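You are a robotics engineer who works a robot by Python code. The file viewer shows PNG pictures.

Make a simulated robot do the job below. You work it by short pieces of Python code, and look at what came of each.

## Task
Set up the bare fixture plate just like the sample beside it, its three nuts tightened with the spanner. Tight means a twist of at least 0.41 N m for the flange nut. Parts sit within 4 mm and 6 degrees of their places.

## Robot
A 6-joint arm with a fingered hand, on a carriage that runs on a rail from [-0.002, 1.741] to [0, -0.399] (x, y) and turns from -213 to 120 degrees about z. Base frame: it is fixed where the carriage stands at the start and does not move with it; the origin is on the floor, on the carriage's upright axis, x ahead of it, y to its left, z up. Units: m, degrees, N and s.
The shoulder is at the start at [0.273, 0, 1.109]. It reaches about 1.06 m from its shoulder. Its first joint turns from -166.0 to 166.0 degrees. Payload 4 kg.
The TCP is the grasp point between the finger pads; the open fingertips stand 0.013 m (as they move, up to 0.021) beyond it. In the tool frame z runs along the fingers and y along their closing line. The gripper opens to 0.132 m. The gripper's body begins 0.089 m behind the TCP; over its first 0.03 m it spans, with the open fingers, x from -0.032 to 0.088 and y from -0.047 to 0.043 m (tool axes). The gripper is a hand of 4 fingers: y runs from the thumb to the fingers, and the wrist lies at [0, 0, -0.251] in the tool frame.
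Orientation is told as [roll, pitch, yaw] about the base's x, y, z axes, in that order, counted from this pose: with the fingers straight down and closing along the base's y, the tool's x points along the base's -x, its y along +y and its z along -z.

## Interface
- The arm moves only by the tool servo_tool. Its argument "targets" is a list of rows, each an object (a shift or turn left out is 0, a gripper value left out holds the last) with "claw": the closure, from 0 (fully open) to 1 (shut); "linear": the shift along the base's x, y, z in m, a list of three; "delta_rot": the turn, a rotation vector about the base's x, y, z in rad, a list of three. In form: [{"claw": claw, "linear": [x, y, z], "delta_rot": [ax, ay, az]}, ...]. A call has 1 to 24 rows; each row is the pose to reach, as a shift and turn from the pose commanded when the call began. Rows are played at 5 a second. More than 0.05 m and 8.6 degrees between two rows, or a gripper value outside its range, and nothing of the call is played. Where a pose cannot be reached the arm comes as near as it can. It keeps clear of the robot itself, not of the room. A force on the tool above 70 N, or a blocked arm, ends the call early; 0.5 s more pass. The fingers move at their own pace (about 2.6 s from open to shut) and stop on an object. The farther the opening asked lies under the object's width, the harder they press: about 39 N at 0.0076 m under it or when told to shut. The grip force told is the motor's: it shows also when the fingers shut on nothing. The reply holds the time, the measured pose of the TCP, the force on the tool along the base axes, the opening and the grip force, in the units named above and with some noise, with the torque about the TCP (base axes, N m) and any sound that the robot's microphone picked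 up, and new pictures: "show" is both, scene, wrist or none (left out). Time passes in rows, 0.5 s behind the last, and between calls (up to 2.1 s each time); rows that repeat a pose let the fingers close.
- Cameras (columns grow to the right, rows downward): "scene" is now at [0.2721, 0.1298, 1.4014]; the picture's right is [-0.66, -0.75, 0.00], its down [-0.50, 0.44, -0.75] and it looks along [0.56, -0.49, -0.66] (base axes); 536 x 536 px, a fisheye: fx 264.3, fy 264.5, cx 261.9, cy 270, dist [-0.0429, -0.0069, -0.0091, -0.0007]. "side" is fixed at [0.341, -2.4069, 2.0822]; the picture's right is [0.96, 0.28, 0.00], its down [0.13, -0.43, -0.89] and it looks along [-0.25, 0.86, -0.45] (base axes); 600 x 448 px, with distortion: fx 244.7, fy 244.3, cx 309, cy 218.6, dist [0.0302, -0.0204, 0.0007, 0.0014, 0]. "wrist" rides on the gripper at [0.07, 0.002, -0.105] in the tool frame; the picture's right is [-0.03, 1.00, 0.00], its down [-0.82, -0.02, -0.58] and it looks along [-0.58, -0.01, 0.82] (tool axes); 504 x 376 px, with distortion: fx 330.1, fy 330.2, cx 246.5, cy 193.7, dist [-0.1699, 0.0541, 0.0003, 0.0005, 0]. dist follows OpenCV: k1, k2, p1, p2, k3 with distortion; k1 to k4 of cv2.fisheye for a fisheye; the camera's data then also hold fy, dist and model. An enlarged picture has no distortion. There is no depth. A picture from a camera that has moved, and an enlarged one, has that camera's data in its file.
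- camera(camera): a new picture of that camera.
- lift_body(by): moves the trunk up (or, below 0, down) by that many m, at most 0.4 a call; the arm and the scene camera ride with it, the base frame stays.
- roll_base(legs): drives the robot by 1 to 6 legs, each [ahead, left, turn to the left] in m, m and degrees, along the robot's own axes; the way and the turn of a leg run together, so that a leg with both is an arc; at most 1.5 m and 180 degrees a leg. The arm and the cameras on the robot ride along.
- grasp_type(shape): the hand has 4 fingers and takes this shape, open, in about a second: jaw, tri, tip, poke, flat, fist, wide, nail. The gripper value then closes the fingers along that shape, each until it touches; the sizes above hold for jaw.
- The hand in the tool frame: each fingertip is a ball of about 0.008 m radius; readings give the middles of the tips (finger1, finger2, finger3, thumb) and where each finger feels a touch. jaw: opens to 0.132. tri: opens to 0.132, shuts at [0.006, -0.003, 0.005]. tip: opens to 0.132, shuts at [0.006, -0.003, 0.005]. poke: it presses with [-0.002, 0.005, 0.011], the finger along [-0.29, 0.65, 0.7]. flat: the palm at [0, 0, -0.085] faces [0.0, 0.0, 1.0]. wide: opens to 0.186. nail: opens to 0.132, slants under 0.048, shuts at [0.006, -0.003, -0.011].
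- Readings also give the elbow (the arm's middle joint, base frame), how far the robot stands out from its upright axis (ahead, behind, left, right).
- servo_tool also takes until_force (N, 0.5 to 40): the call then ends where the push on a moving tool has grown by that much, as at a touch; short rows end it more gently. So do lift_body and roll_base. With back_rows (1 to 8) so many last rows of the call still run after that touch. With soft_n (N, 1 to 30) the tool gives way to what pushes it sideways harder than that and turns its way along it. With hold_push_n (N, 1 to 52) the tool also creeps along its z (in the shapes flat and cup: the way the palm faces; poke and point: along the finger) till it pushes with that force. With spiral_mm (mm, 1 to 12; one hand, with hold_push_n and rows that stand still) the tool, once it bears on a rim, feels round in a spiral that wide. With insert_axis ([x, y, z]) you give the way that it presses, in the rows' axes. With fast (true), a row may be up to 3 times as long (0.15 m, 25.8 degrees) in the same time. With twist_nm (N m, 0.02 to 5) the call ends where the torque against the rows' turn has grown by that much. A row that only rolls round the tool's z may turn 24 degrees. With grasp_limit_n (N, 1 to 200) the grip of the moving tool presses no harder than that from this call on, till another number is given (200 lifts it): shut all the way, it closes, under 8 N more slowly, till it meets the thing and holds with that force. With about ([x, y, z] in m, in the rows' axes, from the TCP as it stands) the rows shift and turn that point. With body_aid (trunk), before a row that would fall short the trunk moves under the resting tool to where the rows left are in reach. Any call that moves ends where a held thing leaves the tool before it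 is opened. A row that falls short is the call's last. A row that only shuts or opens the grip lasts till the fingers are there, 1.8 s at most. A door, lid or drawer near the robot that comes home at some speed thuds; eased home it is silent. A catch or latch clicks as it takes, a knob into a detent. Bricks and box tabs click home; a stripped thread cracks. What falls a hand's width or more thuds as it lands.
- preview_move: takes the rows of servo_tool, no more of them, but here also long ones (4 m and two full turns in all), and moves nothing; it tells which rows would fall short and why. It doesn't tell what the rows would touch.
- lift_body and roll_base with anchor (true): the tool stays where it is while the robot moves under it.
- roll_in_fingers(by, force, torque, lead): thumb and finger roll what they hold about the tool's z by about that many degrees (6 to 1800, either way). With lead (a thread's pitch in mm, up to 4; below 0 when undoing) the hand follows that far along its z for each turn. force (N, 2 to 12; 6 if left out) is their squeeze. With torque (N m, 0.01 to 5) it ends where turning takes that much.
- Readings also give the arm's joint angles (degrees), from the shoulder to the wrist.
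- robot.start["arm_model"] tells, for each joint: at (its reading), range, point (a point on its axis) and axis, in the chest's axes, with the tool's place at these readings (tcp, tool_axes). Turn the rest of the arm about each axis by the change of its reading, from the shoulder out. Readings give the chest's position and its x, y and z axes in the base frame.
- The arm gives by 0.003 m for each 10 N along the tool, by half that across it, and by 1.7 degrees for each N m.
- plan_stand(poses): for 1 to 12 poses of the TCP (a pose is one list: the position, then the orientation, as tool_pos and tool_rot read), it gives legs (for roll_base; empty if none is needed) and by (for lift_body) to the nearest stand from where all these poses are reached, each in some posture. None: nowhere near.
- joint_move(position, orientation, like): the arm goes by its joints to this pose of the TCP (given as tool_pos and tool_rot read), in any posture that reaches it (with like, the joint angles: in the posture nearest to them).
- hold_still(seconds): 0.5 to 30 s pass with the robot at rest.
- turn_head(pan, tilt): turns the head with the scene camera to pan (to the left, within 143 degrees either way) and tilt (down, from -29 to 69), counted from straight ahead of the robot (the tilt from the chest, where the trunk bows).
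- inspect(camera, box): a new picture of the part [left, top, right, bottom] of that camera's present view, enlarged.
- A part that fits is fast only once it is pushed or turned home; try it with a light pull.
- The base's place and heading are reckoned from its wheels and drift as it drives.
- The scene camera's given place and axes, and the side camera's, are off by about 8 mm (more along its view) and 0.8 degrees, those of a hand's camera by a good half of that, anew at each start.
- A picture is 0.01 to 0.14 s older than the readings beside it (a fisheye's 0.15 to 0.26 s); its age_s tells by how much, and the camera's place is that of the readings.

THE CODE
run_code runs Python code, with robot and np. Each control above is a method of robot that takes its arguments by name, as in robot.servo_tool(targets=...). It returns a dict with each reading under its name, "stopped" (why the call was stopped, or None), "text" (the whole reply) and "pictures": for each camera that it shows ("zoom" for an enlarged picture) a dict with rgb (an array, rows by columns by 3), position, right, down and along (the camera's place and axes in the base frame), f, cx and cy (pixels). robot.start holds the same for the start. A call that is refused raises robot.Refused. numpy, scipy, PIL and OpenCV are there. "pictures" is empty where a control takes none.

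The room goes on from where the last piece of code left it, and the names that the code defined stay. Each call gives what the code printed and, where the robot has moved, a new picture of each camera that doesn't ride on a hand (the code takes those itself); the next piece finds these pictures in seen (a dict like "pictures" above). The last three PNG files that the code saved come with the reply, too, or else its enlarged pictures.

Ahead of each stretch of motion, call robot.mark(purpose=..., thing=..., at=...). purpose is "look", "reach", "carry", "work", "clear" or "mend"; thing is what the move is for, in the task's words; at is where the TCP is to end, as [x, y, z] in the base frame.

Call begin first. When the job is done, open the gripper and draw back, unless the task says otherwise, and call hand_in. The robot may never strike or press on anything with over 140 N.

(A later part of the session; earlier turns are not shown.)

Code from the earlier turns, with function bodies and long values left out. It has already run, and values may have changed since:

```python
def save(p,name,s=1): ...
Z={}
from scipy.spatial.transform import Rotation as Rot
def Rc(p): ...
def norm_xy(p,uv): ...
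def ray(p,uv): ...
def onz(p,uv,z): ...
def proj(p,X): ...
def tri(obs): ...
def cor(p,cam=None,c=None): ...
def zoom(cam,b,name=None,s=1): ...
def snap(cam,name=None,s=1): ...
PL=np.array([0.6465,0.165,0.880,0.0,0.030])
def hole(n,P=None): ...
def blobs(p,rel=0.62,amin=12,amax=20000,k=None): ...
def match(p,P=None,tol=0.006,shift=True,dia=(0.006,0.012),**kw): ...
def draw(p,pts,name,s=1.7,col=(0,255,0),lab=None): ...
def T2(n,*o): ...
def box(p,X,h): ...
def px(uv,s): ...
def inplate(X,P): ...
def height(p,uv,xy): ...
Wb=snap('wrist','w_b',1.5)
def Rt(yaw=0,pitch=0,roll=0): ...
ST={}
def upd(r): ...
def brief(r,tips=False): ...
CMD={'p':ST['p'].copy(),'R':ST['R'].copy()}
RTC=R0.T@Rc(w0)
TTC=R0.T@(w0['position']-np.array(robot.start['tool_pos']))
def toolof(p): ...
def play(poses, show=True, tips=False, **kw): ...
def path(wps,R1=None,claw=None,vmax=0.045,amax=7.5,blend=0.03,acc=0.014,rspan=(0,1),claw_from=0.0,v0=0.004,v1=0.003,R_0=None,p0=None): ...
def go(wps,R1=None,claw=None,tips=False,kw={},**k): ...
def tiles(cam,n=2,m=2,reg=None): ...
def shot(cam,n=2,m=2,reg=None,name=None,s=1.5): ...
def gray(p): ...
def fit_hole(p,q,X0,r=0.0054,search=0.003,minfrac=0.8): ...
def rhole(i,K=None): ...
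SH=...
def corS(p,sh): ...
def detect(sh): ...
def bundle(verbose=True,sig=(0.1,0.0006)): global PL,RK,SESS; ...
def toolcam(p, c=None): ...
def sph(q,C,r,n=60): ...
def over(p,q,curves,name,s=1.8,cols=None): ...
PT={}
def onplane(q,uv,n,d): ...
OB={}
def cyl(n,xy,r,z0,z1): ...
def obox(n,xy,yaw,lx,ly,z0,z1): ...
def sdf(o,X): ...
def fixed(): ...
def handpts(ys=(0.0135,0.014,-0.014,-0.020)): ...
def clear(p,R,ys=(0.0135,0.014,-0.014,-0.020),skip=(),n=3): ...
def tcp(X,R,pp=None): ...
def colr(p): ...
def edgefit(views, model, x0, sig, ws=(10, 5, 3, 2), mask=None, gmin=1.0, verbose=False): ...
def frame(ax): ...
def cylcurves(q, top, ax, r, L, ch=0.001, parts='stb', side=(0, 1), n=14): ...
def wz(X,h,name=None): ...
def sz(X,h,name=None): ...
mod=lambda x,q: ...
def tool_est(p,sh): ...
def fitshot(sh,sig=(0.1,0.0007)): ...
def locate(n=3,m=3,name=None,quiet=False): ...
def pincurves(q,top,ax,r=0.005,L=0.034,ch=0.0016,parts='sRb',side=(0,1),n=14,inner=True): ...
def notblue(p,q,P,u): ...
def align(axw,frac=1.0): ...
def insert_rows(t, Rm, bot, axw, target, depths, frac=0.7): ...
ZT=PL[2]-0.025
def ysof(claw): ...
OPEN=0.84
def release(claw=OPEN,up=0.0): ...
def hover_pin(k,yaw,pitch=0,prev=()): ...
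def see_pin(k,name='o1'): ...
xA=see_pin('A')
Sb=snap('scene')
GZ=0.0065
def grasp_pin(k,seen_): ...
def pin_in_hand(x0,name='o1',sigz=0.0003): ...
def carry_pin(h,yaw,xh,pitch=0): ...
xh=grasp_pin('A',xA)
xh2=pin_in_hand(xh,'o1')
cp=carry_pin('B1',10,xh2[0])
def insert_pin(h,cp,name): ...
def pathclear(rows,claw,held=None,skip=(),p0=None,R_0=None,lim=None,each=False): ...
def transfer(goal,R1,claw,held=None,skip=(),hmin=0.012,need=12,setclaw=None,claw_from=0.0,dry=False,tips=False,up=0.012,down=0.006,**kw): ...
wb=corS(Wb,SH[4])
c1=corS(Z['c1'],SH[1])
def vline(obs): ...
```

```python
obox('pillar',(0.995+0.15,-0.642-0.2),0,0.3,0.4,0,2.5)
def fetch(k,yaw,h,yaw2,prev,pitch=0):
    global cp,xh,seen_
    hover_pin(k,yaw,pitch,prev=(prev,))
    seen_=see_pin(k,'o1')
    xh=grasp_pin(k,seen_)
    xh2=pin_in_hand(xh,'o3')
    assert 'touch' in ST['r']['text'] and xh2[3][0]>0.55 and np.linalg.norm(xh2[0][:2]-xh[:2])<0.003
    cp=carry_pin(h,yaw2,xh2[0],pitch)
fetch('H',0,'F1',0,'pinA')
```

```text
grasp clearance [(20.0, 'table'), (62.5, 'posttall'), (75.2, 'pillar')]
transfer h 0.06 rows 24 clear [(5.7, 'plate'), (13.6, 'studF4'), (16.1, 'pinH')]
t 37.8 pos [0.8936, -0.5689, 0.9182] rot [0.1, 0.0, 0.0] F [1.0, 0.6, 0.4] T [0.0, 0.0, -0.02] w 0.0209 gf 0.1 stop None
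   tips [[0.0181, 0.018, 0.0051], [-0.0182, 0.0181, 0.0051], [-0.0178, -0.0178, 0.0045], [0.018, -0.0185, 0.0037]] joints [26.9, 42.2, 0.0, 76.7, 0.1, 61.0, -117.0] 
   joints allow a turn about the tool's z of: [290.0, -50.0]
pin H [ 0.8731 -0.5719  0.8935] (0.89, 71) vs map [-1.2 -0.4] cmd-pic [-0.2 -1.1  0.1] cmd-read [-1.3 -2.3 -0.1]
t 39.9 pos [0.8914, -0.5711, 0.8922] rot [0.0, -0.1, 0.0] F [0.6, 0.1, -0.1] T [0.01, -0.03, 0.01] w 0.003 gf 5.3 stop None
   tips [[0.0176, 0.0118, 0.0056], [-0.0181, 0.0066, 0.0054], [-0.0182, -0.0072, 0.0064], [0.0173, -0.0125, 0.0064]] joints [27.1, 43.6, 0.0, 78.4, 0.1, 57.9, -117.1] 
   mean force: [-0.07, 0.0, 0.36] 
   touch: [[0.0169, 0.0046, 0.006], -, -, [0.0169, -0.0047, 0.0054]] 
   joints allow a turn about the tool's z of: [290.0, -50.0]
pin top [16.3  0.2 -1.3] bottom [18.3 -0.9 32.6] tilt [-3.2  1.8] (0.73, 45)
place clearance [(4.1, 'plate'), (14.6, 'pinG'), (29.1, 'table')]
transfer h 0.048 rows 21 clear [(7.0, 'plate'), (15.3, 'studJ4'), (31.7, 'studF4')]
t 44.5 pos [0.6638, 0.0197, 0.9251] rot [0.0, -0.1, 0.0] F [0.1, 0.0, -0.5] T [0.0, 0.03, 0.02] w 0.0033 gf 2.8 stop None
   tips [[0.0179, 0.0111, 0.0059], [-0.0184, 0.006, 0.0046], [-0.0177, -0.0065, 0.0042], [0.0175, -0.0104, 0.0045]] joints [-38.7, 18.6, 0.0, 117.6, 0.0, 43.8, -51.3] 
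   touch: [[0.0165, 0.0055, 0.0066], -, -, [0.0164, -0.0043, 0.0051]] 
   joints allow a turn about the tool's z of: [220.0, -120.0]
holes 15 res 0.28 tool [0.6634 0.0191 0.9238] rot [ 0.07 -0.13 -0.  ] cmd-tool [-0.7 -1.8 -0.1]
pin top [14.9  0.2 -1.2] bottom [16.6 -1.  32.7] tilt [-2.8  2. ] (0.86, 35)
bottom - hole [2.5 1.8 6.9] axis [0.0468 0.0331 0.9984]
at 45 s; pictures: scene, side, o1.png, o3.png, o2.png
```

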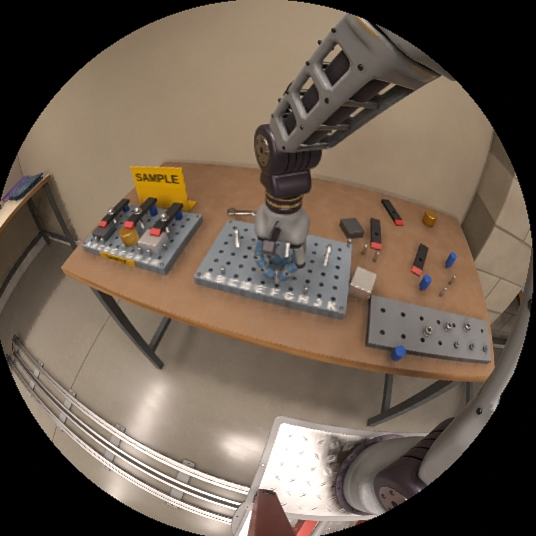

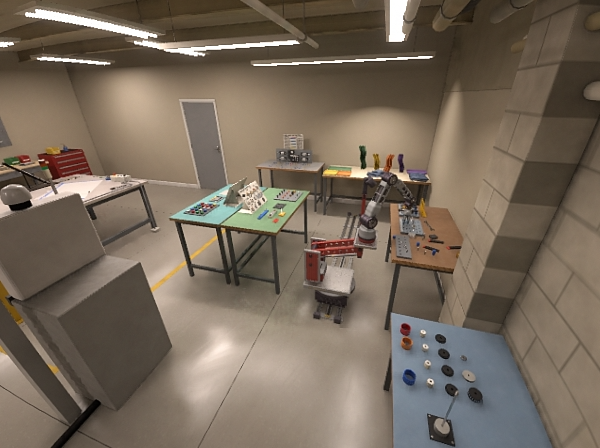

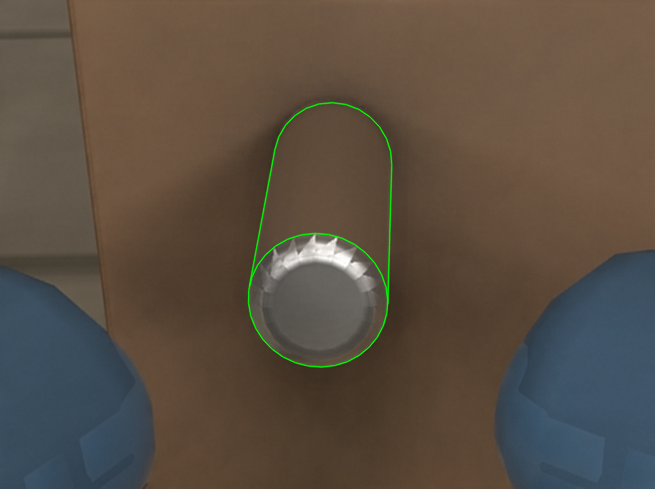

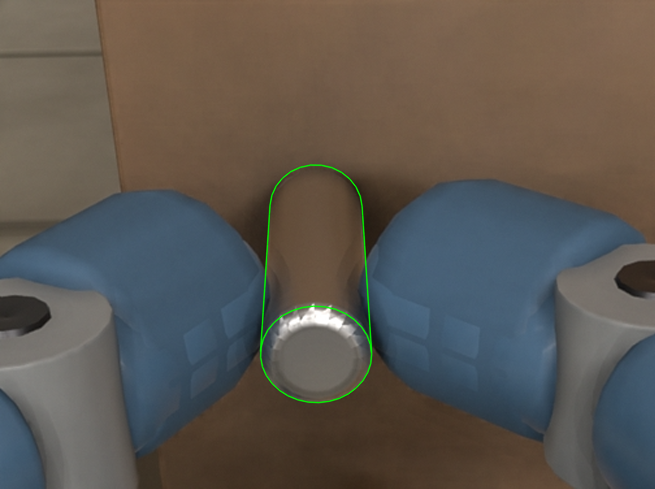

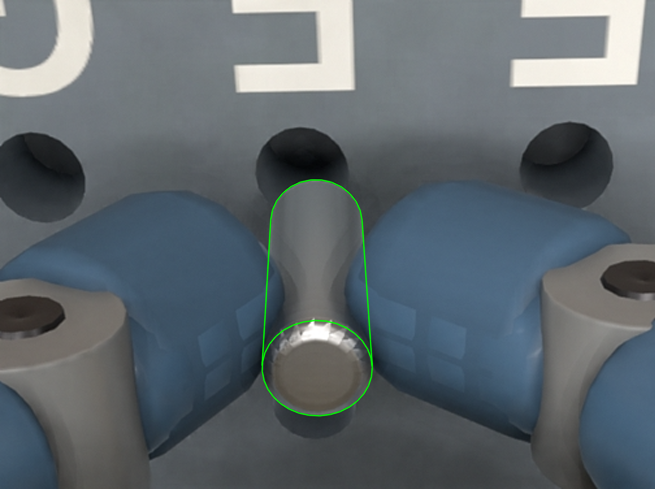

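```python
def insert_pin(h,cp,name,frac=0.6):
    t,Rm,bot,ax,qual,n=cp; assert qual[0]>0.6 and n>=2 and np.linalg.norm((t+Rm@bot-hole(h))[:2])<0.005
    rows=insert_rows(t,Rm,bot,Rm@ax,hole(h),[0.0045,0.0025,0.0005,-0.0015,-0.004,-0.008,-0.012,-0.0145,-0.0158],frac=frac)
    r=play(rows,until_force=5)
    if r['stopped']: 
        zoom('wrist',[170,60,300,180],'o1',1.3); raise RuntimeError('stopped')
    p=zoom('wrist',[170,60,300,180],'ins',1.2)
    cyl(name,hole(h),0.005,PL[2],PL[2]+0.0175)
    robot.mark(purpose='clear',thing='locating pin',at=list(CMD['p']+[0,0,0.03]))
    release()
insert_pin('F1',cp,'pinH',0.8)
hover_pin('C',0,prev=('pinH',))
seen_=see_pin('C','o1')
Sb=snap('scene'); zoom('scene',box(Sb,hole('E1'),0.12),'o2',1.5)
```

```text
t 46.7 pos [0.6602, 0.0164, 0.9008] rot [1.5, -1.9, 0.0] F [0.1, 0.7, 0.0] T [0.0, -0.02, 0.0] w 0.0033 gf 3.2 stop None 
   touch: [[0.0159, 0.005, 0.0061], -, -, [0.0159, -0.0042, 0.0048]] 
   joints allow a turn about the tool's z of: [220.0, -120.0]
grasp clearance [(11.3, 'posttall'), (20.0, 'table'), (38.1, 'pinB')]
transfer h 0.048 rows 17 clear [(5.5, 'plate'), (11.4, 'posttall'), (12.9, 'pinG')]
t 52.1 pos [0.8186, -0.4415, 0.9192] rot [0.1, 0.1, 0.2] F [-0.5, 0.2, -1.1] T [-0.05, 0.02, 0.0] w 0.0213 gf 0.0 stop None
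   tips [[0.0182, 0.0186, 0.0055], [-0.0188, 0.0182, 0.0048], [-0.0186, -0.0177, 0.0049], [0.0178, -0.0193, 0.0051]] joints [18.3, 28.0, 0.0, 102.9, 0.1, 49.2, -108.6] 
   joints allow a turn about the tool's z of: [280.0, -60.0]
pin C [ 0.7988 -0.4422  0.892 ] (0.93, 71) vs map [-1.3  0.2] cmd-pic [ 0.7 -2.   1.7] cmd-read [-0.5 -0.7 -1.1]
at 52 s; pictures: scene, side, ins.png, o1.png, o2.png
```

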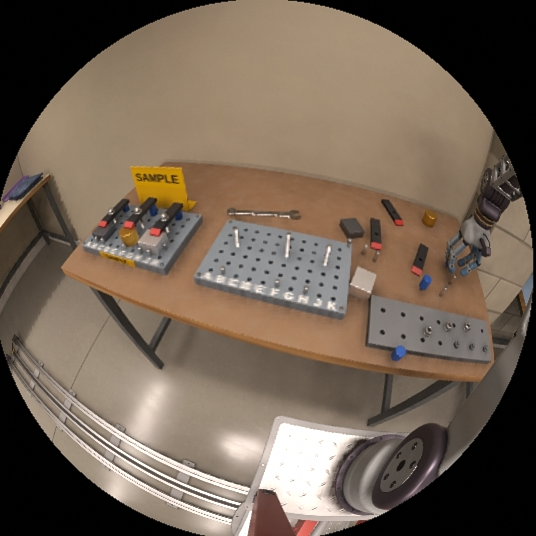

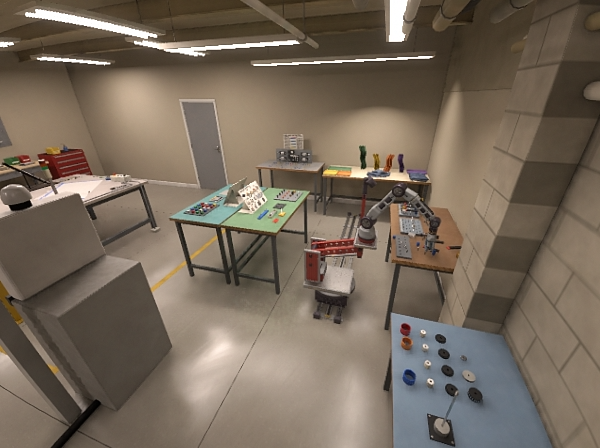

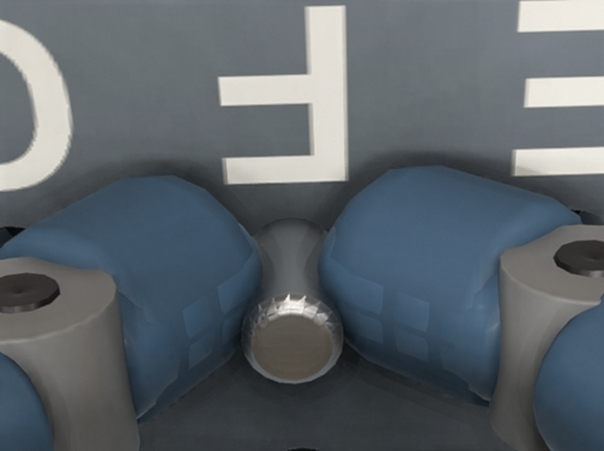

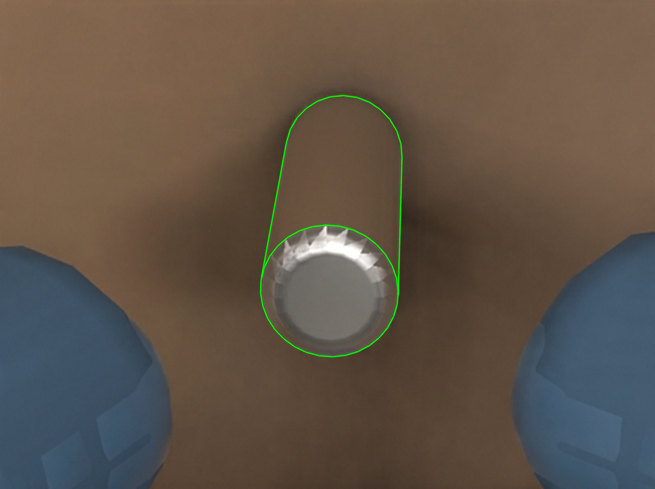

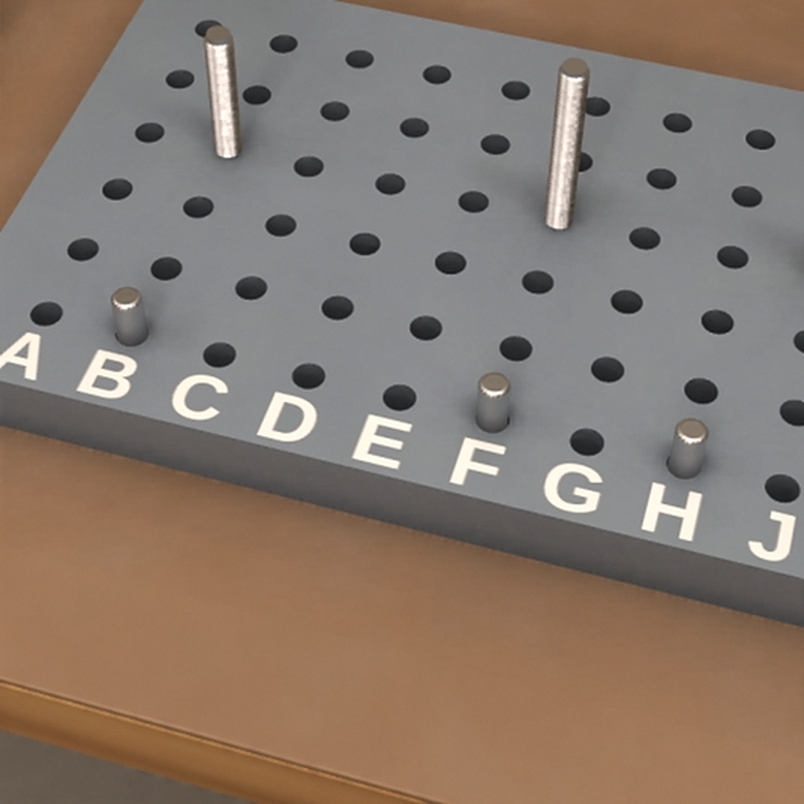

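```python
OFF=np.array([-0.0005,-0.0011,0.0])
def cq(p,t=None,R=None):
    t=CMD['p']-OFF if t is None else t; R=CMD['R'] if R is None else R
    q=dict(p); q['position']=t+R@TTC; q['right'],q['down'],q['along']=(R@RTC).T; return cor(q,'wrist')
def see_pin(k,name='o1'):
    p=wz(np.r_[PT[k][:2],ZT+0.02],0.025); q=cq(p)
    mod=lambda x,q: pincurves(q,[x[0],x[1],x[2]],[0,0,1],L=0.034)
    best=None
    for dx in(-0.002,0,0.002):
        for dy in(-0.002,0,0.002):
            x,qual=edgefit([(p,q)],mod,np.r_[PT[k][:2]+[dx,dy],ZT+0.034],[.003,.003,.0004],ws=(16,8,4,2),gmin=0.5,mask=notblue)
            if best is None or qual[0]*qual[1]>best[1][0]*best[1][1]: best=(x,qual)
    x,qual=best; print('pin',k,x,qual,'vs map',((x[:2]-PT[k][:2])*1e3).round(1))
    over(p,q,mod(x,q),name,1.3)
    return x,CMD['p']-OFF,CMD['R'].copy(),qual
PP=np.array([0.0183,-0.0002,0.005])
def grasp_pin(k,seen_):
    x,t,R,qual=seen_; assert qual[0]>0.6 and np.linalg.norm(x[:2]-PT[k][:2])<0.006
    goal=tcp([x[0],x[1],x[2]-GZ],R); P1=CMD['p']+goal-t
    rows=path([P1+[0,0,0.018],P1],vmax=0.012,blend=0.006)
    play(rows,show=False); pre=zoom('wrist',[170,60,300,180]); q=toolcam(pre)
    top=R.T@(x-goal); ax=R.T@[0,0,1.]; x0=np.r_[top,ax[0]/-ax[2],ax[1]/-ax[2]]
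    y,qual=edgefit([(pre,q)],lambda y,q: pincurves(q,y[:3],[y[3],y[4],-1]),x0,[.002,.002,.0003,.003,.003],ws=(14,7,4,2),gmin=0.5,mask=notblue)
    e=(x0-y)[:3]; print('before closing, pin off by',(-e*1e3).round(1),qual)
    if qual[0]>0.6 and np.linalg.norm(e[:2])>0.0006: P1=P1-R@np.r_[e[:2],0]
    r=play([(P1,CMD['R'],1.0)]*2,grasp_limit_n=7,tips=True); OB.pop('pin'+k)
    return x0
def take(k,h,yaw2,pitch=0):
    global cp,xh
    xh=grasp_pin(k,seen_)
    xh2=pin_in_hand(xh,'o3')
    assert 'touch' in ST['r']['text'] and xh2[3][0]>0.55 and np.linalg.norm(xh2[0][:2]-xh[:2])<0.003
    cp=carry_pin(h,yaw2,xh2[0],pitch)
seen_=see_pin('C')
take('C','A2',0)
```

```text
pin C [ 0.8002 -0.4432  0.8934] (0.9, 71) vs map [ 0.1 -0.7]
before closing, pin off by [-0.6 -0.1 -0.1] (0.92, 71)
t 54.5 pos [0.8176, -0.443, 0.893] rot [0.1, 0.1, 0.2] F [-0.1, -0.1, 0.2] T [0.01, 0.0, -0.01] w 0.0018 gf 7.0 stop None
   tips [[0.0182, 0.0111, 0.0057], [-0.018, 0.0051, 0.0043], [-0.0178, -0.0063, 0.004], [0.0181, -0.0098, 0.0057]] joints [18.5, 30.0, 0.0, 104.2, 0.1, 46.0, -108.8] 
   mean force: [0.02, -0.04, 0.18] 
   touch: [[0.0178, 0.0067, 0.0062], -, -, [0.018, -0.0038, 0.0062]] 
   joints allow a turn about the tool's z of: [280.0, -60.0]
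pin top [17.6  0.6 -1.8] bottom [18.7  0.4 32.2] tilt [-1.9  0.3] (0.76, 33)
place clearance [(3.7, 'plate'), (7.8, 'studB4'), (15.6, 'pinA')]
transfer h 0.066 rows 21 clear [(7.0, 'plate'), (7.8, 'studB4'), (9.9, 'posttall')]
t 59.2 pos [0.6926, 0.1679, 0.9237] rot [0.1, 0.1, 0.1] F [0.4, -0.1, -0.3] T [0.01, -0.02, 0.03] w 0.0022 gf 3.1 stop None
   tips [[0.0184, 0.012, 0.0067], [-0.018, 0.0058, 0.0051], [-0.0181, -0.0067, 0.0052], [0.0181, -0.0098, 0.0057]] joints [-48.2, 32.4, 0.0, 94.2, 0.2, 53.4, -42.1] 
   touch: [[0.0188, 0.0062, 0.0063], -, -, [0.0171, -0.0039, 0.0055]] 
   joints allow a turn about the tool's z of: [210.0, -130.0]
holes 8 res 0.3 tool [0.6932 0.1676 0.9226] rot [0.11 0.   0.14] cmd-tool [-0.1 -1.6  0.7]
pin top [17.   0.5 -1.8] bottom [17.7  0.3 32.2] tilt [-1.2  0.3] (0.97, 35)
bottom - hole [1.1 1.5 6.3] axis [0.0205 0.0038 0.9998]
at 59 s; pictures: scene, side, o1.png, o3.png, o2.png
```

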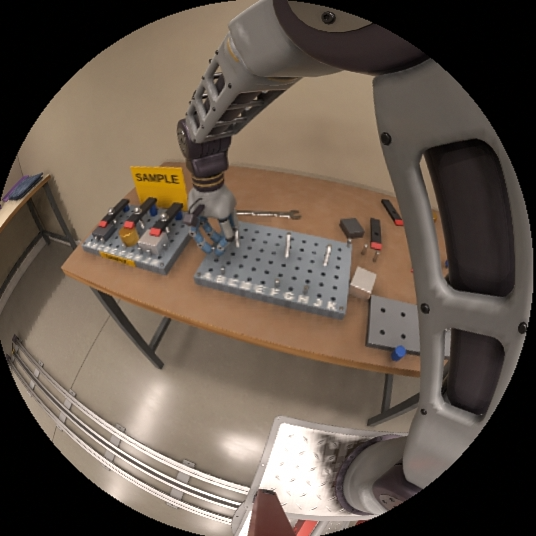

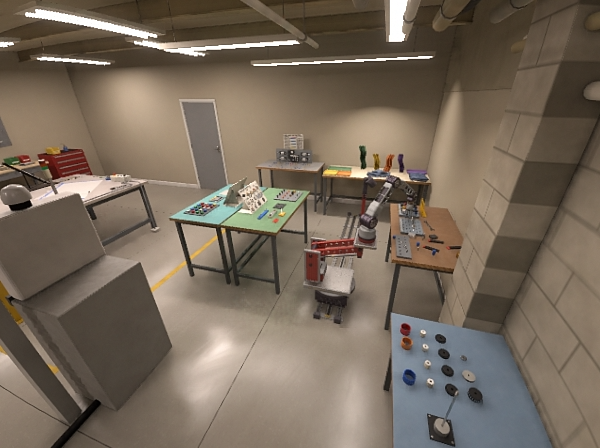

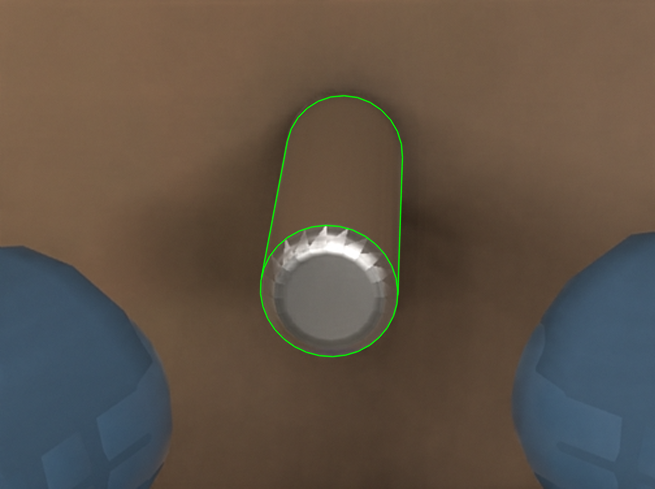

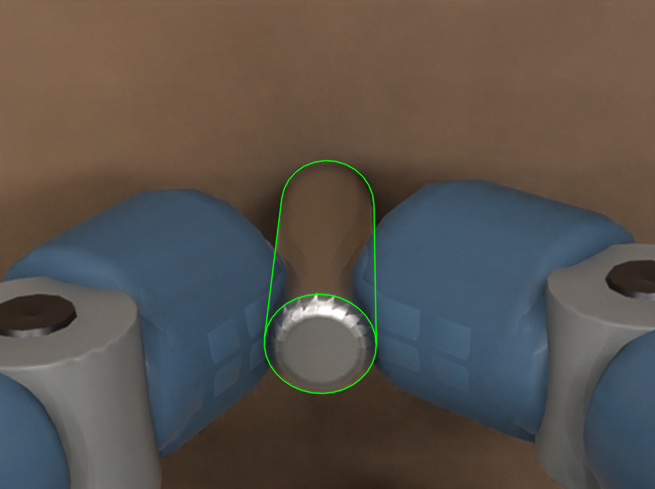

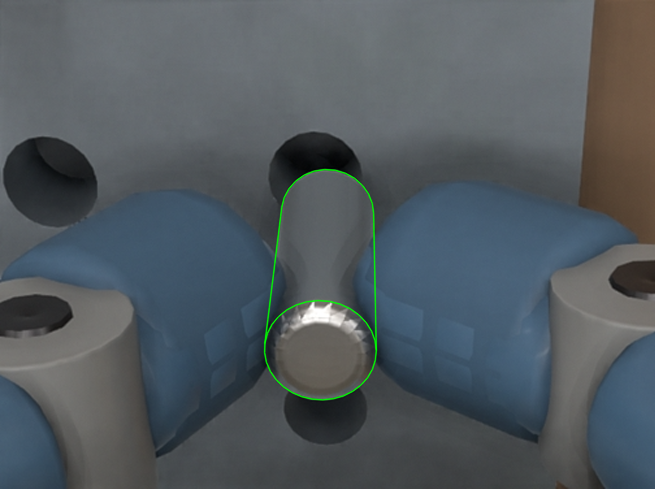

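```python
def carry_pin(h,yaw,xh,pitch=0):
    R=Rt(yaw)@Rot.from_rotvec([0,np.radians(pitch),0]).as_matrix()
    ax=np.array([xh[3],xh[4],-1]); ax/=np.linalg.norm(ax); bot=xh[:3]-ax*0.034
    fin=hole(h)+[0,0,-0.0155]-R@bot; c=clear(fin,R,ysof(OPEN),n=3); print('place clearance',c)
    robot.mark(purpose='carry',thing='locating pin',at=list(fin))
    held=np.array([np.r_[bot+ax*s,0.005] for s in(0.005,0.012,0.02)])
    transfer(hole(h)+[0,0,0.0065]-R@(bot-[0.0006,0,0])+OFF,R,0.92,held=held,skip=('table',),need=12,tips=True)
    sh,t,Rm=locate()
    x,bot,ax,qual=pin_in_hand(xh,'o2')
    print('bottom - hole',((t+Rm@bot-hole(h))*1e3).round(1),'axis',Rm@ax)
    return t,Rm,bot,ax,qual,len(sh['obs'])
def fetch(k,yaw,h,yaw2,prev,pitch=0):
    global seen_
    hover_pin(k,yaw,pitch,prev=(prev,)); seen_=see_pin(k,'o1'); take(k,h,yaw2,pitch)
def yawscan(X,skip=(),pitch=0,claw=OPEN,ys=range(-120,61,15)):
    o=[]
    for y in ys:
        R=Rt(y)@Rot.from_rotvec([0,np.radians(pitch),0]).as_matrix(); o.append((y,)+clear(tcp(X,R),R,ysof(claw),skip=skip,n=1)[0])
    print(o)
insert_pin('A2',cp,'pinC')
yawscan(np.r_[PT['B'][:2],ZT+0.0275],('pinB',)); yawscan(hole('C1')+[0,0,0.0115],('plate',))
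fetch('B',-40,'C1',-60,'pinC')
```

```text
t 61.3 pos [0.6925, 0.1657, 0.9031] rot [0.3, -0.5, 0.2] F [-1.5, -0.5, 1.4] T [-0.01, 0.03, 0.01] w 0.0022 gf 3.8 stop None 
   touch: [[0.0184, 0.0063, 0.0051], -, -, [0.017, -0.0037, 0.0067]] 
   joints allow a turn about the tool's z of: [210.0, -130.0]
[(-120, 19.5, 'table'), (-105, 19.5, 'table'), (-90, 19.5, 'table'), (-75, 19.5, 'table'), (-60, 19.5, 'table'), (-45, 19.5, 'table'), (-30, 15.4, 'postmid'), (-15, 9.3, 'postmid'), (0, 7.6, 'postmid'), (15, 9.4, 'postmid'), (30, -1.6, 'postmid'), (45, -7.3, 'postmid'), (60, -1.2, 'postmid')]
[(-120, 11.0, 'pinA'), (-105, 15.8, 'pinA'), (-90, 20.3, 'pinA'), (-75, 16.0, 'pinA'), (-60, 11.1, 'pinA'), (-45, 6.0, 'pinA'), (-30, -0.1, 'pinA'), (-15, -6.0, 'pinA'), (0, -8.8, 'pinA'), (15, -6.6, 'pinA'), (30, -0.7, 'pinA'), (45, -0.4, 'pinA'), (60, -4.3, 'pinA')]
grasp clearance [(20.0, 'table'), (21.0, 'postmid'), (40.8, 'strap1')]
transfer h 0.06 rows 20 clear [(6.3, 'plate'), (9.2, 'studB4'), (13.2, 'studF4')]
t 67.0 pos [0.7624, -0.4087, 0.9187] rot [0.2, 0.1, -40.0] F [1.3, 0.2, 0.0] T [-0.03, 0.01, 0.05] w 0.0221 gf 0.0 stop None
   tips [[0.0181, 0.0189, 0.0046], [-0.0181, 0.0171, 0.0051], [-0.0184, -0.0179, 0.0053], [0.0189, -0.0187, 0.0056]] joints [16.8, 21.1, 0.0, 114.6, 0.3, 44.4, -67.1] 
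   joints allow a turn about the tool's z of: [240.0, -100.0]
pin B [ 0.7482 -0.3973  0.8927] (0.92, 71) vs map [-0.5  0.6]
before closing, pin off by [ 0.3 -0.3 -0.2] (0.9, 70)
t 69.6 pos [0.7622, -0.4086, 0.8917] rot [0.2, 0.1, -40.0] F [0.0, -0.2, 0.1] T [0.01, -0.01, -0.03] w 0.0052 gf 7.2 stop None
   tips [[0.0182, 0.0123, 0.0056], [-0.0186, 0.0065, 0.0051], [-0.0174, -0.0065, 0.0053], [0.0189, -0.0118, 0.0055]] joints [16.9, 23.4, 0.0, 116.0, 0.3, 40.6, -67.1] 
   mean force: [0.11, 0.07, 0.08] 
   touch: [[0.0187, 0.0063, 0.0047], -, -, [0.018, -0.0046, 0.0049]] 
   joints allow a turn about the tool's z of: [240.0, -100.0]
pin top [18.2  0.  -1.9] bottom [18.3  0.7 32.1] tilt [-0.1 -1.2] (0.96, 46)
place clearance [(3.6, 'plate'), (10.9, 'pinA'), (28.6, 'table')]
transfer h 0.036 rows 18 clear [(6.5, 'plate'), (12.2, 'studJ4'), (17.0, 'pinA')]
t 73.6 pos [0.6532, 0.0913, 0.9239] rot [-0.2, -0.1, -60.2] F [0.0, -0.1, -0.1] T [0.0, -0.04, -0.02] w 0.0044 gf 6.7 stop None
   tips [[0.0176, 0.0108, 0.0057], [-0.0179, 0.0052, 0.0034], [-0.018, -0.0057, 0.0041], [0.0187, -0.0102, 0.0046]] joints [-45.8, 23.2, 0.0, 110.1, 0.1, 46.9, 15.9] 
   touch: [[0.017, 0.0056, 0.0051], -, -, [0.0165, -0.0043, 0.0043]] 
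   joints allow a turn about the tool's z of: [150.0, -180.0]
holes 20 res 0.25 tool [0.6536 0.0906 0.9233] rot [ -0.12  -0.09 -60.13] cmd-tool [-1.4 -1.  -0.7]
pin top [17.6 -0.7 -1.7] bottom [18.1  0.2 32.3] tilt [-0.9 -1.4] (0.8, 35)
bottom - hole [ 0.2 -0.1  6.9] axis [-0.0123 -0.0233  0.9997]
at 74 s; pictures: scene, side, o1.png, o3.png, o2.png
```

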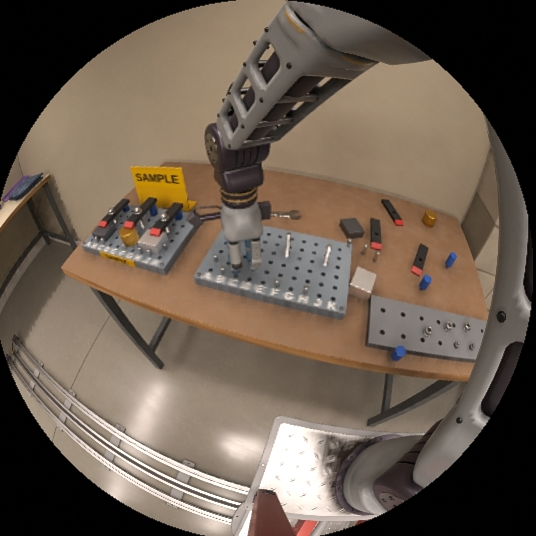

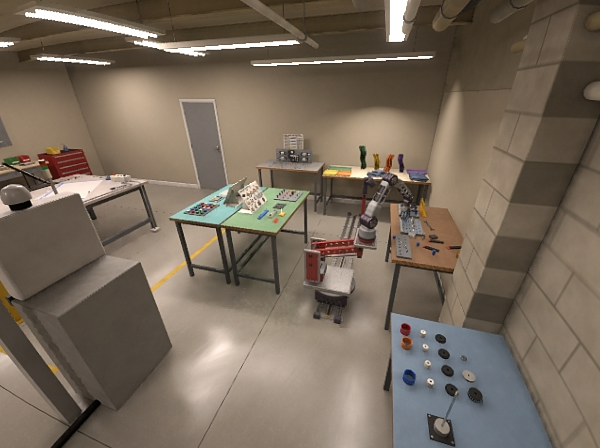

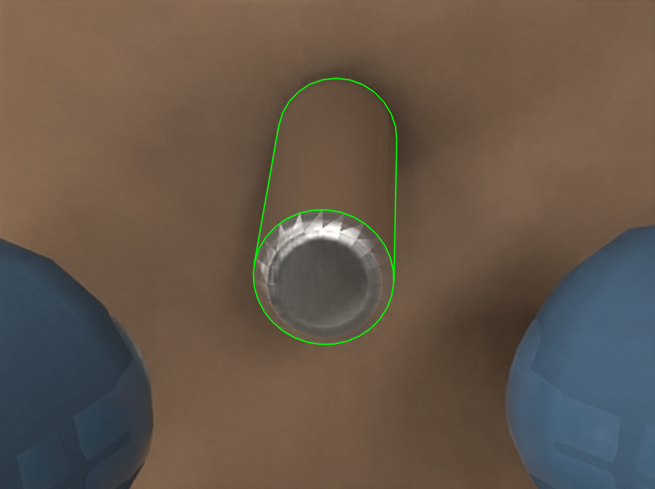

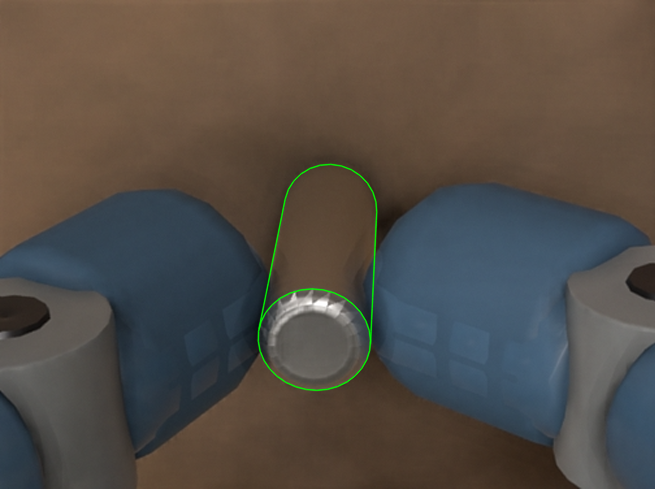

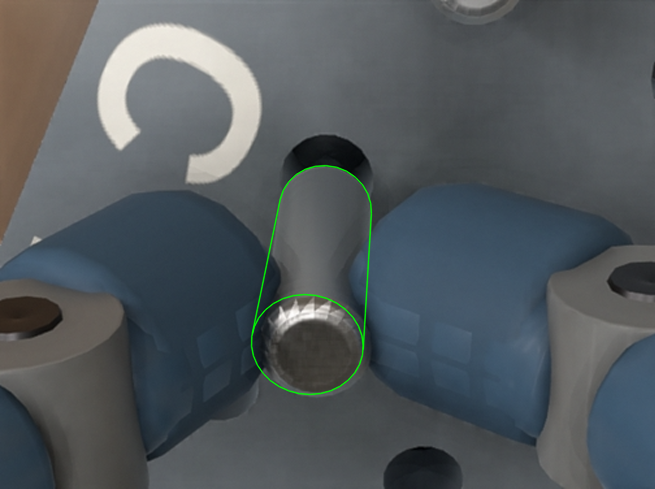

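```python
insert_pin('C1',cp,'pinB')
# better outline of the two blocks for the clearance model
c2=corS(Z['c2'],SH[1]); c4=corS(Z['c4'],SH[1]); wp_=corS(Z['w_parts'],SH[0])
dk=onz(c2,px([(7,572),(94,478),(255,517),(176,611)],1.6),ZT+0.024); dk2=onz(wp_,px([(653,420),(591,447),(547,387),(613,356)],1.7),ZT+0.024); print(dk,dk2)
al=onz(c4,px([(232,329),(423,260),(534,413),(335,490)],1.6),ZT+0.032); al2=onz(wp_,px([(566,187),(477,170),(493,64),(587,84)],1.7),ZT+0.032); print(al,al2)
def rect(C):
    c=C.mean(0); e1=(C[1]-C[0]+C[2]-C[3])/2; e2=(C[3]-C[0]+C[2]-C[1])/2
    if np.linalg.norm(e1)<np.linalg.norm(e2): e1,e2=e2,e1
    return c,(np.degrees(np.arctan2(e1[1],e1[0]))+90)%180-90,np.linalg.norm(e1),np.linalg.norm(e2)
DK=rect((dk+dk2)/2); AL=rect((al+al2)/2); print(DK,AL)
obox('dark',DK[0],DK[1],0.059,0.049,ZT,ZT+0.024); obox('alu',AL[0],AL[1],0.059,0.049,ZT,ZT+0.032)
yawscan(np.r_[PT['D'][:2],ZT+0.0275],('pinD',)); yawscan(hole('J1')+[0,0,0.0115],('plate',))
yawscan(np.r_[PT['E'][:2],ZT+0.0275],('pinD','pinE'))
yawscan(np.r_[PT['F'][:2],ZT+0.0275],('pinD','pinE','pinF')); yawscan(np.r_[PT['F'][:2],ZT+0.0275],('pinD','pinE','pinF'),pitch=-15)
cyl('tmp',hole('J1'),0.005,PL[2],PL[2]+0.0175)
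yawscan(hole('K2')+[0,0,0.0115],('plate',));yawscan(hole('E2')+[0,0,0.0115],('plate',)); OB.pop('tmp')
```

```text
t 75.7 pos [0.6521, 0.0918, 0.9013] rot [-0.7, -0.3, -60.1] F [0.2, 0.0, 1.4] T [0.01, -0.01, 0.0] w 0.0029 gf 6.7 stop None 
   touch: [[0.0168, 0.0053, 0.0049], -, -, [0.0167, -0.0047, 0.0059]] 
   joints allow a turn about the tool's z of: [150.0, -190.0]
[[ 0.9215 -0.0971  0.8831]
 [ 0.945  -0.1409  0.8831]
 [ 0.8933 -0.1679  0.8831]
 [ 0.8706 -0.1255  0.8831]] [[ 0.9215 -0.0982  0.8831]
 [ 0.9452 -0.1406  0.8831]
 [ 0.8916 -0.168   0.8831]
 [ 0.8672 -0.1246  0.8831]]
[[ 0.7453 -0.1494  0.8911]
 [ 0.7339 -0.1971  0.8911]
 [ 0.6769 -0.1836  0.8911]
 [ 0.6883 -0.1357  0.8911]] [[ 0.7454 -0.1491  0.8911]
 [ 0.7345 -0.1967  0.8911]
 [ 0.6775 -0.1828  0.8911]
 [ 0.6886 -0.136   0.8911]]
(array([ 0.907 , -0.1329,  0.8831]), np.float64(27.40604918444211), np.float64(0.059308646857707426), np.float64(0.049044524509355585)) (array([ 0.7113, -0.1663,  0.8911]), np.float64(-13.390113661611792), np.float64(0.05852304919845268), np.float64(0.04877068020688973))
[(-120, 19.5, 'table'), (-105, 19.5, 'table'), (-90, 15.9, 'pinE'), (-75, 10.5, 'pinE'), (-60, 3.9, 'pinE'), (-45, -2.5, 'pinE'), (-30, -5.7, 'pinE'), (-15, -4.4, 'pinE'), (0, 1.2, 'pinE'), (15, -2.9, 'pinE'), (30, -8.8, 'pinE'), (45, -4.6, 'pinE'), (60, 4.4, 'pinE')]
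[(-120, 11.0, 'pinG'), (-105, 15.8, 'pinG'), (-90, 20.3, 'pinG'), (-75, 16.0, 'pinG'), (-60, 11.1, 'pinG'), (-45, 6.0, 'pinG'), (-30, -0.1, 'pinG'), (-15, -6.0, 'pinG'), (0, -8.8, 'pinG'), (15, -6.6, 'pinG'), (30, -0.7, 'pinG'), (45, -0.4, 'pinG'), (60, -4.3, 'pinG')]
[(-120, 18.3, 'strap2'), (-105, 18.3, 'strap2'), (-90, 12.0, 'strap2'), (-75, 7.8, 'strap2'), (-60, 7.8, 'strap2'), (-45, 11.9, 'strap2'), (-30, 5.7, 'pinF'), (-15, 1.4, 'pinF'), (0, 1.5, 'pinF'), (15, 5.9, 'pinF'), (30, -3.1, 'pinF'), (45, -10.0, 'pinF'), (60, -9.7, 'pinF')]
[(-120, -5.5, 'plate'), (-105, -5.5, 'plate'), (-90, -5.5, 'plate'), (-75, -4.7, 'plate'), (-60, -0.8, 'plate'), (-45, -3.0, 'dark'), (-30, -4.5, 'dark'), (-15, -2.6, 'dark'), (0, 0.0, 'dark'), (15, -4.5, 'dark'), (30, -4.5, 'dark'), (45, -5.5, 'plate'), (60, -5.5, 'plate')]
[(-120, -6.1, 'plate'), (-105, -6.1, 'plate'), (-90, -6.1, 'plate'), (-75, -5.1, 'plate'), (-60, -0.9, 'plate'), (-45, 3.1, 'plate'), (-30, 4.2, 'dark'), (-15, 6.4, 'dark'), (0, 5.0, 'plate'), (15, 0.2, 'plate'), (30, -3.8, 'plate'), (45, -6.1, 'plate'), (60, -6.1, 'plate')]
[(-120, 2.4, 'tmp'), (-105, -2.6, 'alu'), (-90, -3.5, 'alu'), (-75, -2.7, 'alu'), (-60, 0.7, 'alu'), (-45, -3.5, 'alu'), (-30, -4.7, 'studJ4'), (-15, -1.6, 'studJ4'), (0, 7.1, 'alu'), (15, 5.8, 'alu'), (30, 2.2, 'tmp'), (45, 0.1, 'tmp'), (60, 1.8, 'tmp')]
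[(-120, -5.3, 'pinH'), (-105, -11.0, 'pinH'), (-90, -6.5, 'pinH'), (-75, -6.3, 'studF4'), (-60, 2.1, 'pinH'), (-45, 0.4, 'pinH'), (-30, 2.4, 'pinH'), (-15, 8.2, 'pinH'), (0, 8.2, 'studF4'), (15, -1.6, 'studF4'), (30, -4.4, 'studF4'), (45, 8.2, 'studF4'), (60, 6.8, 'studF4')]
at 77 s; pictures: scene, side, ins.png
```

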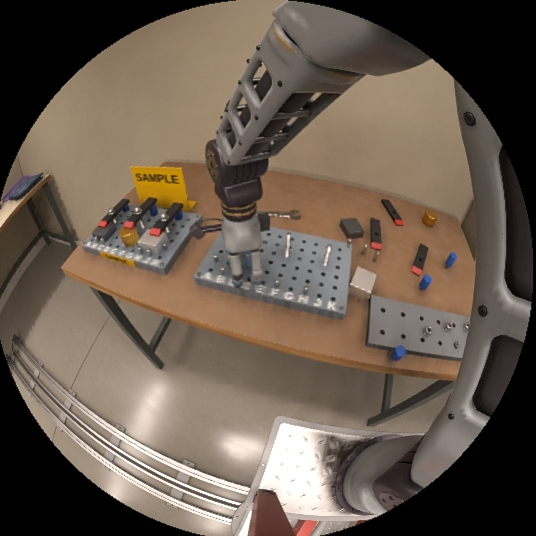

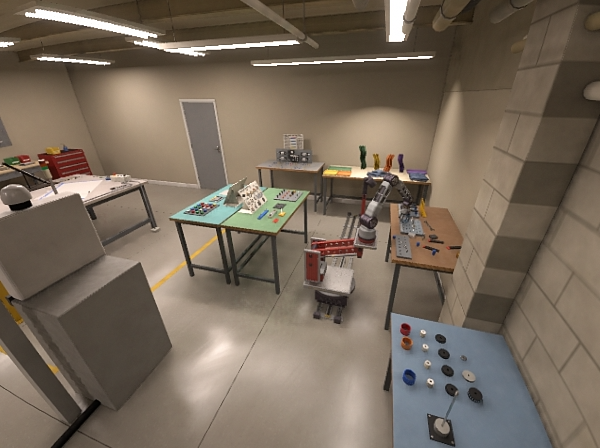

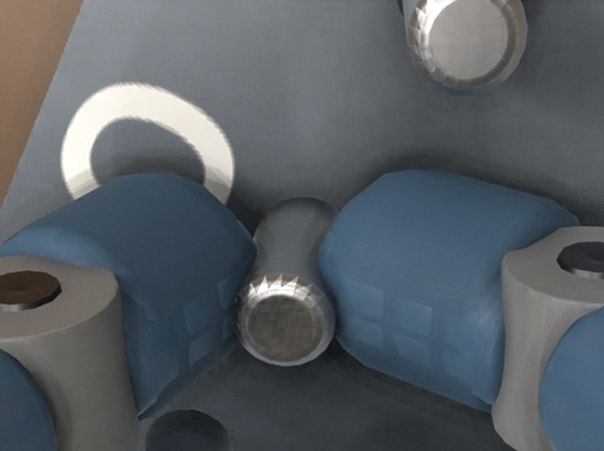

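```python
fetch('D',-85,'J1',-65,'pinB')
```

```text
grasp clearance [(14.2, 'pinE'), (20.0, 'table'), (22.1, 'strap2')]
transfer h 0.054 rows 14 clear [(4.8, 'plate'), (10.5, 'pinA'), (12.5, 'studF4')]
t 80.3 pos [0.8121, -0.2172, 0.9195] rot [-0.1, 0.1, -84.9] F [0.5, -0.6, 0.3] T [-0.02, 0.01, 0.0] w 0.0229 gf 0.0 stop None
   tips [[0.0188, 0.0177, 0.0058], [-0.0179, 0.0178, 0.0051], [-0.0186, -0.0175, 0.0049], [0.019, -0.0192, 0.005]] joints [-5.8, 24.6, 0.0, 108.8, 0.2, 46.8, 0.7] 
   joints allow a turn about the tool's z of: [170.0, -170.0]
pin D [ 0.8099 -0.1998  0.8935] (0.97, 70) vs map [0.  0.3]
before closing, pin off by [ 0.   0.2 -0.2] (0.96, 70)
t 82.8 pos [0.8112, -0.2174, 0.8925] rot [-0.1, 0.1, -84.9] F [-0.5, 0.0, -0.7] T [0.0, -0.01, 0.01] w 0.0064 gf 7.2 stop None
   tips [[0.0185, 0.011, 0.0043], [-0.0182, 0.0058, 0.0053], [-0.0177, -0.0086, 0.0049], [0.0185, -0.0138, 0.0046]] joints [-5.8, 26.7, 0.0, 110.1, 0.1, 43.3, 0.7] 
   mean force: [0.01, -0.09, -0.05] 
   joints allow a turn about the tool's z of: [170.0, -170.0]
pin top [17.9 -0.7 -1.4] bottom [18.1 -0.1 32.6] tilt [-0.4 -1. ] (0.5, 54)
Traceback (most recent call last):
  File "code33", line 2, in <module>
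    fetch('D',-85,'J1',-65,'pinB')
    ~~~~~^^^^^^^^^^^^^^^^^^^^^^^^^
  File "code31", line 15, in fetch
    hover_pin(k,yaw,pitch,prev=(prev,)); seen_=see_pin(k,'o1'); take(k,h,yaw2,pitch)
                                                                ~~~~^^^^^^^^^^^^^^^^
  File "code30", line 33, in take
    assert 'touch' in ST['r']['text'] and xh2[3][0]>0.55 and np.linalg.norm(xh2[0][:2]-xh[:2])<0.003
           ^^^^^^^^^^^^^^^^^^^^^^^^^^^^^^^^^^^^^^^^^^^^^^^^^^^^^^^^^^^^^^^^^^^^^^^^^^^^^^^^^^^^^^^^^
AssertionError
at 83 s; pictures: scene, side, o1.png, o3.png
```

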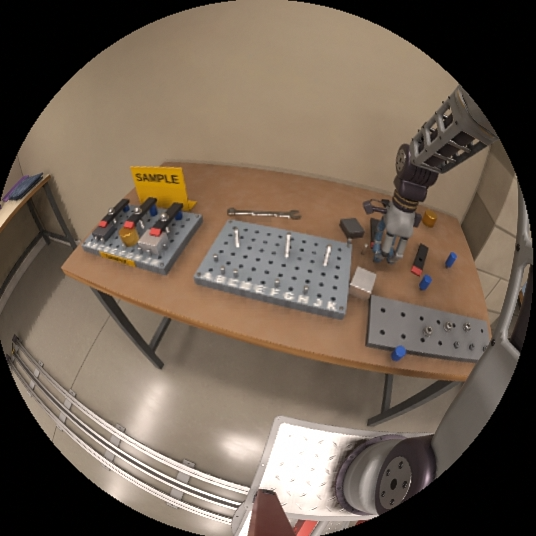

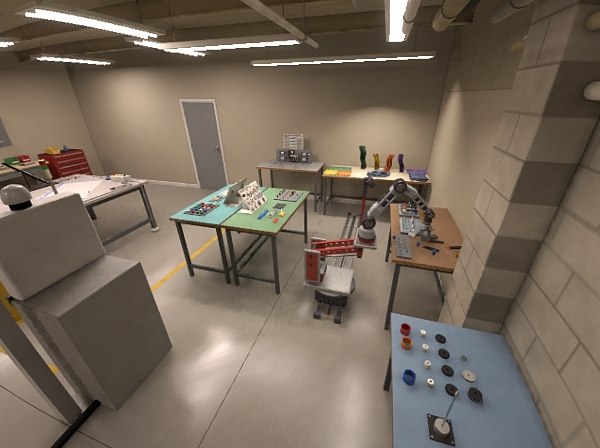

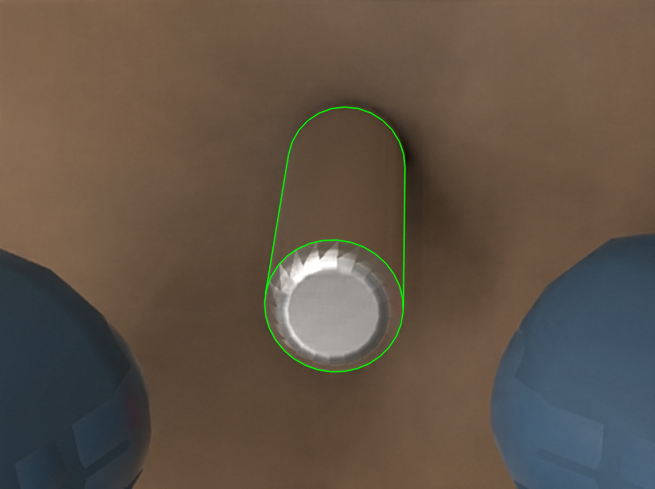

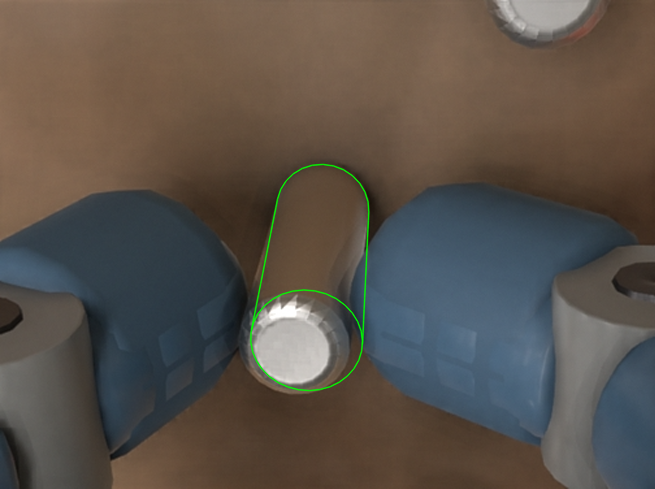

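```python
brief(upd(robot.hold_still(seconds=0.5)),True)
xh2=pin_in_hand(xh,'o3')
```

```text
t 83.3 pos [0.8112, -0.2174, 0.8925] rot [-0.1, 0.1, -84.9] F [-0.6, -0.5, -0.8] T [0.04, -0.01, 0.01] w 0.0047 gf 6.4 stop None
   tips [[0.0181, 0.0105, 0.0049], [-0.0178, 0.0044, 0.0049], [-0.0179, -0.007, 0.0045], [0.0199, -0.0115, 0.0054]] joints [-5.8, 26.7, 0.0, 110.1, 0.1, 43.3, 0.7] 
   mean force: [0.14, 0.17, 0.02] 
   touch: [[0.0172, 0.0043, 0.0046], -, -, [0.0176, -0.0053, 0.0044]]
pin top [17.5 -0.3 -1.5] bottom [17.7 -0.9 32.5] tilt [-0.4  1. ] (0.59, 44)
at 83 s; pictures: scene, side, o3.png
```

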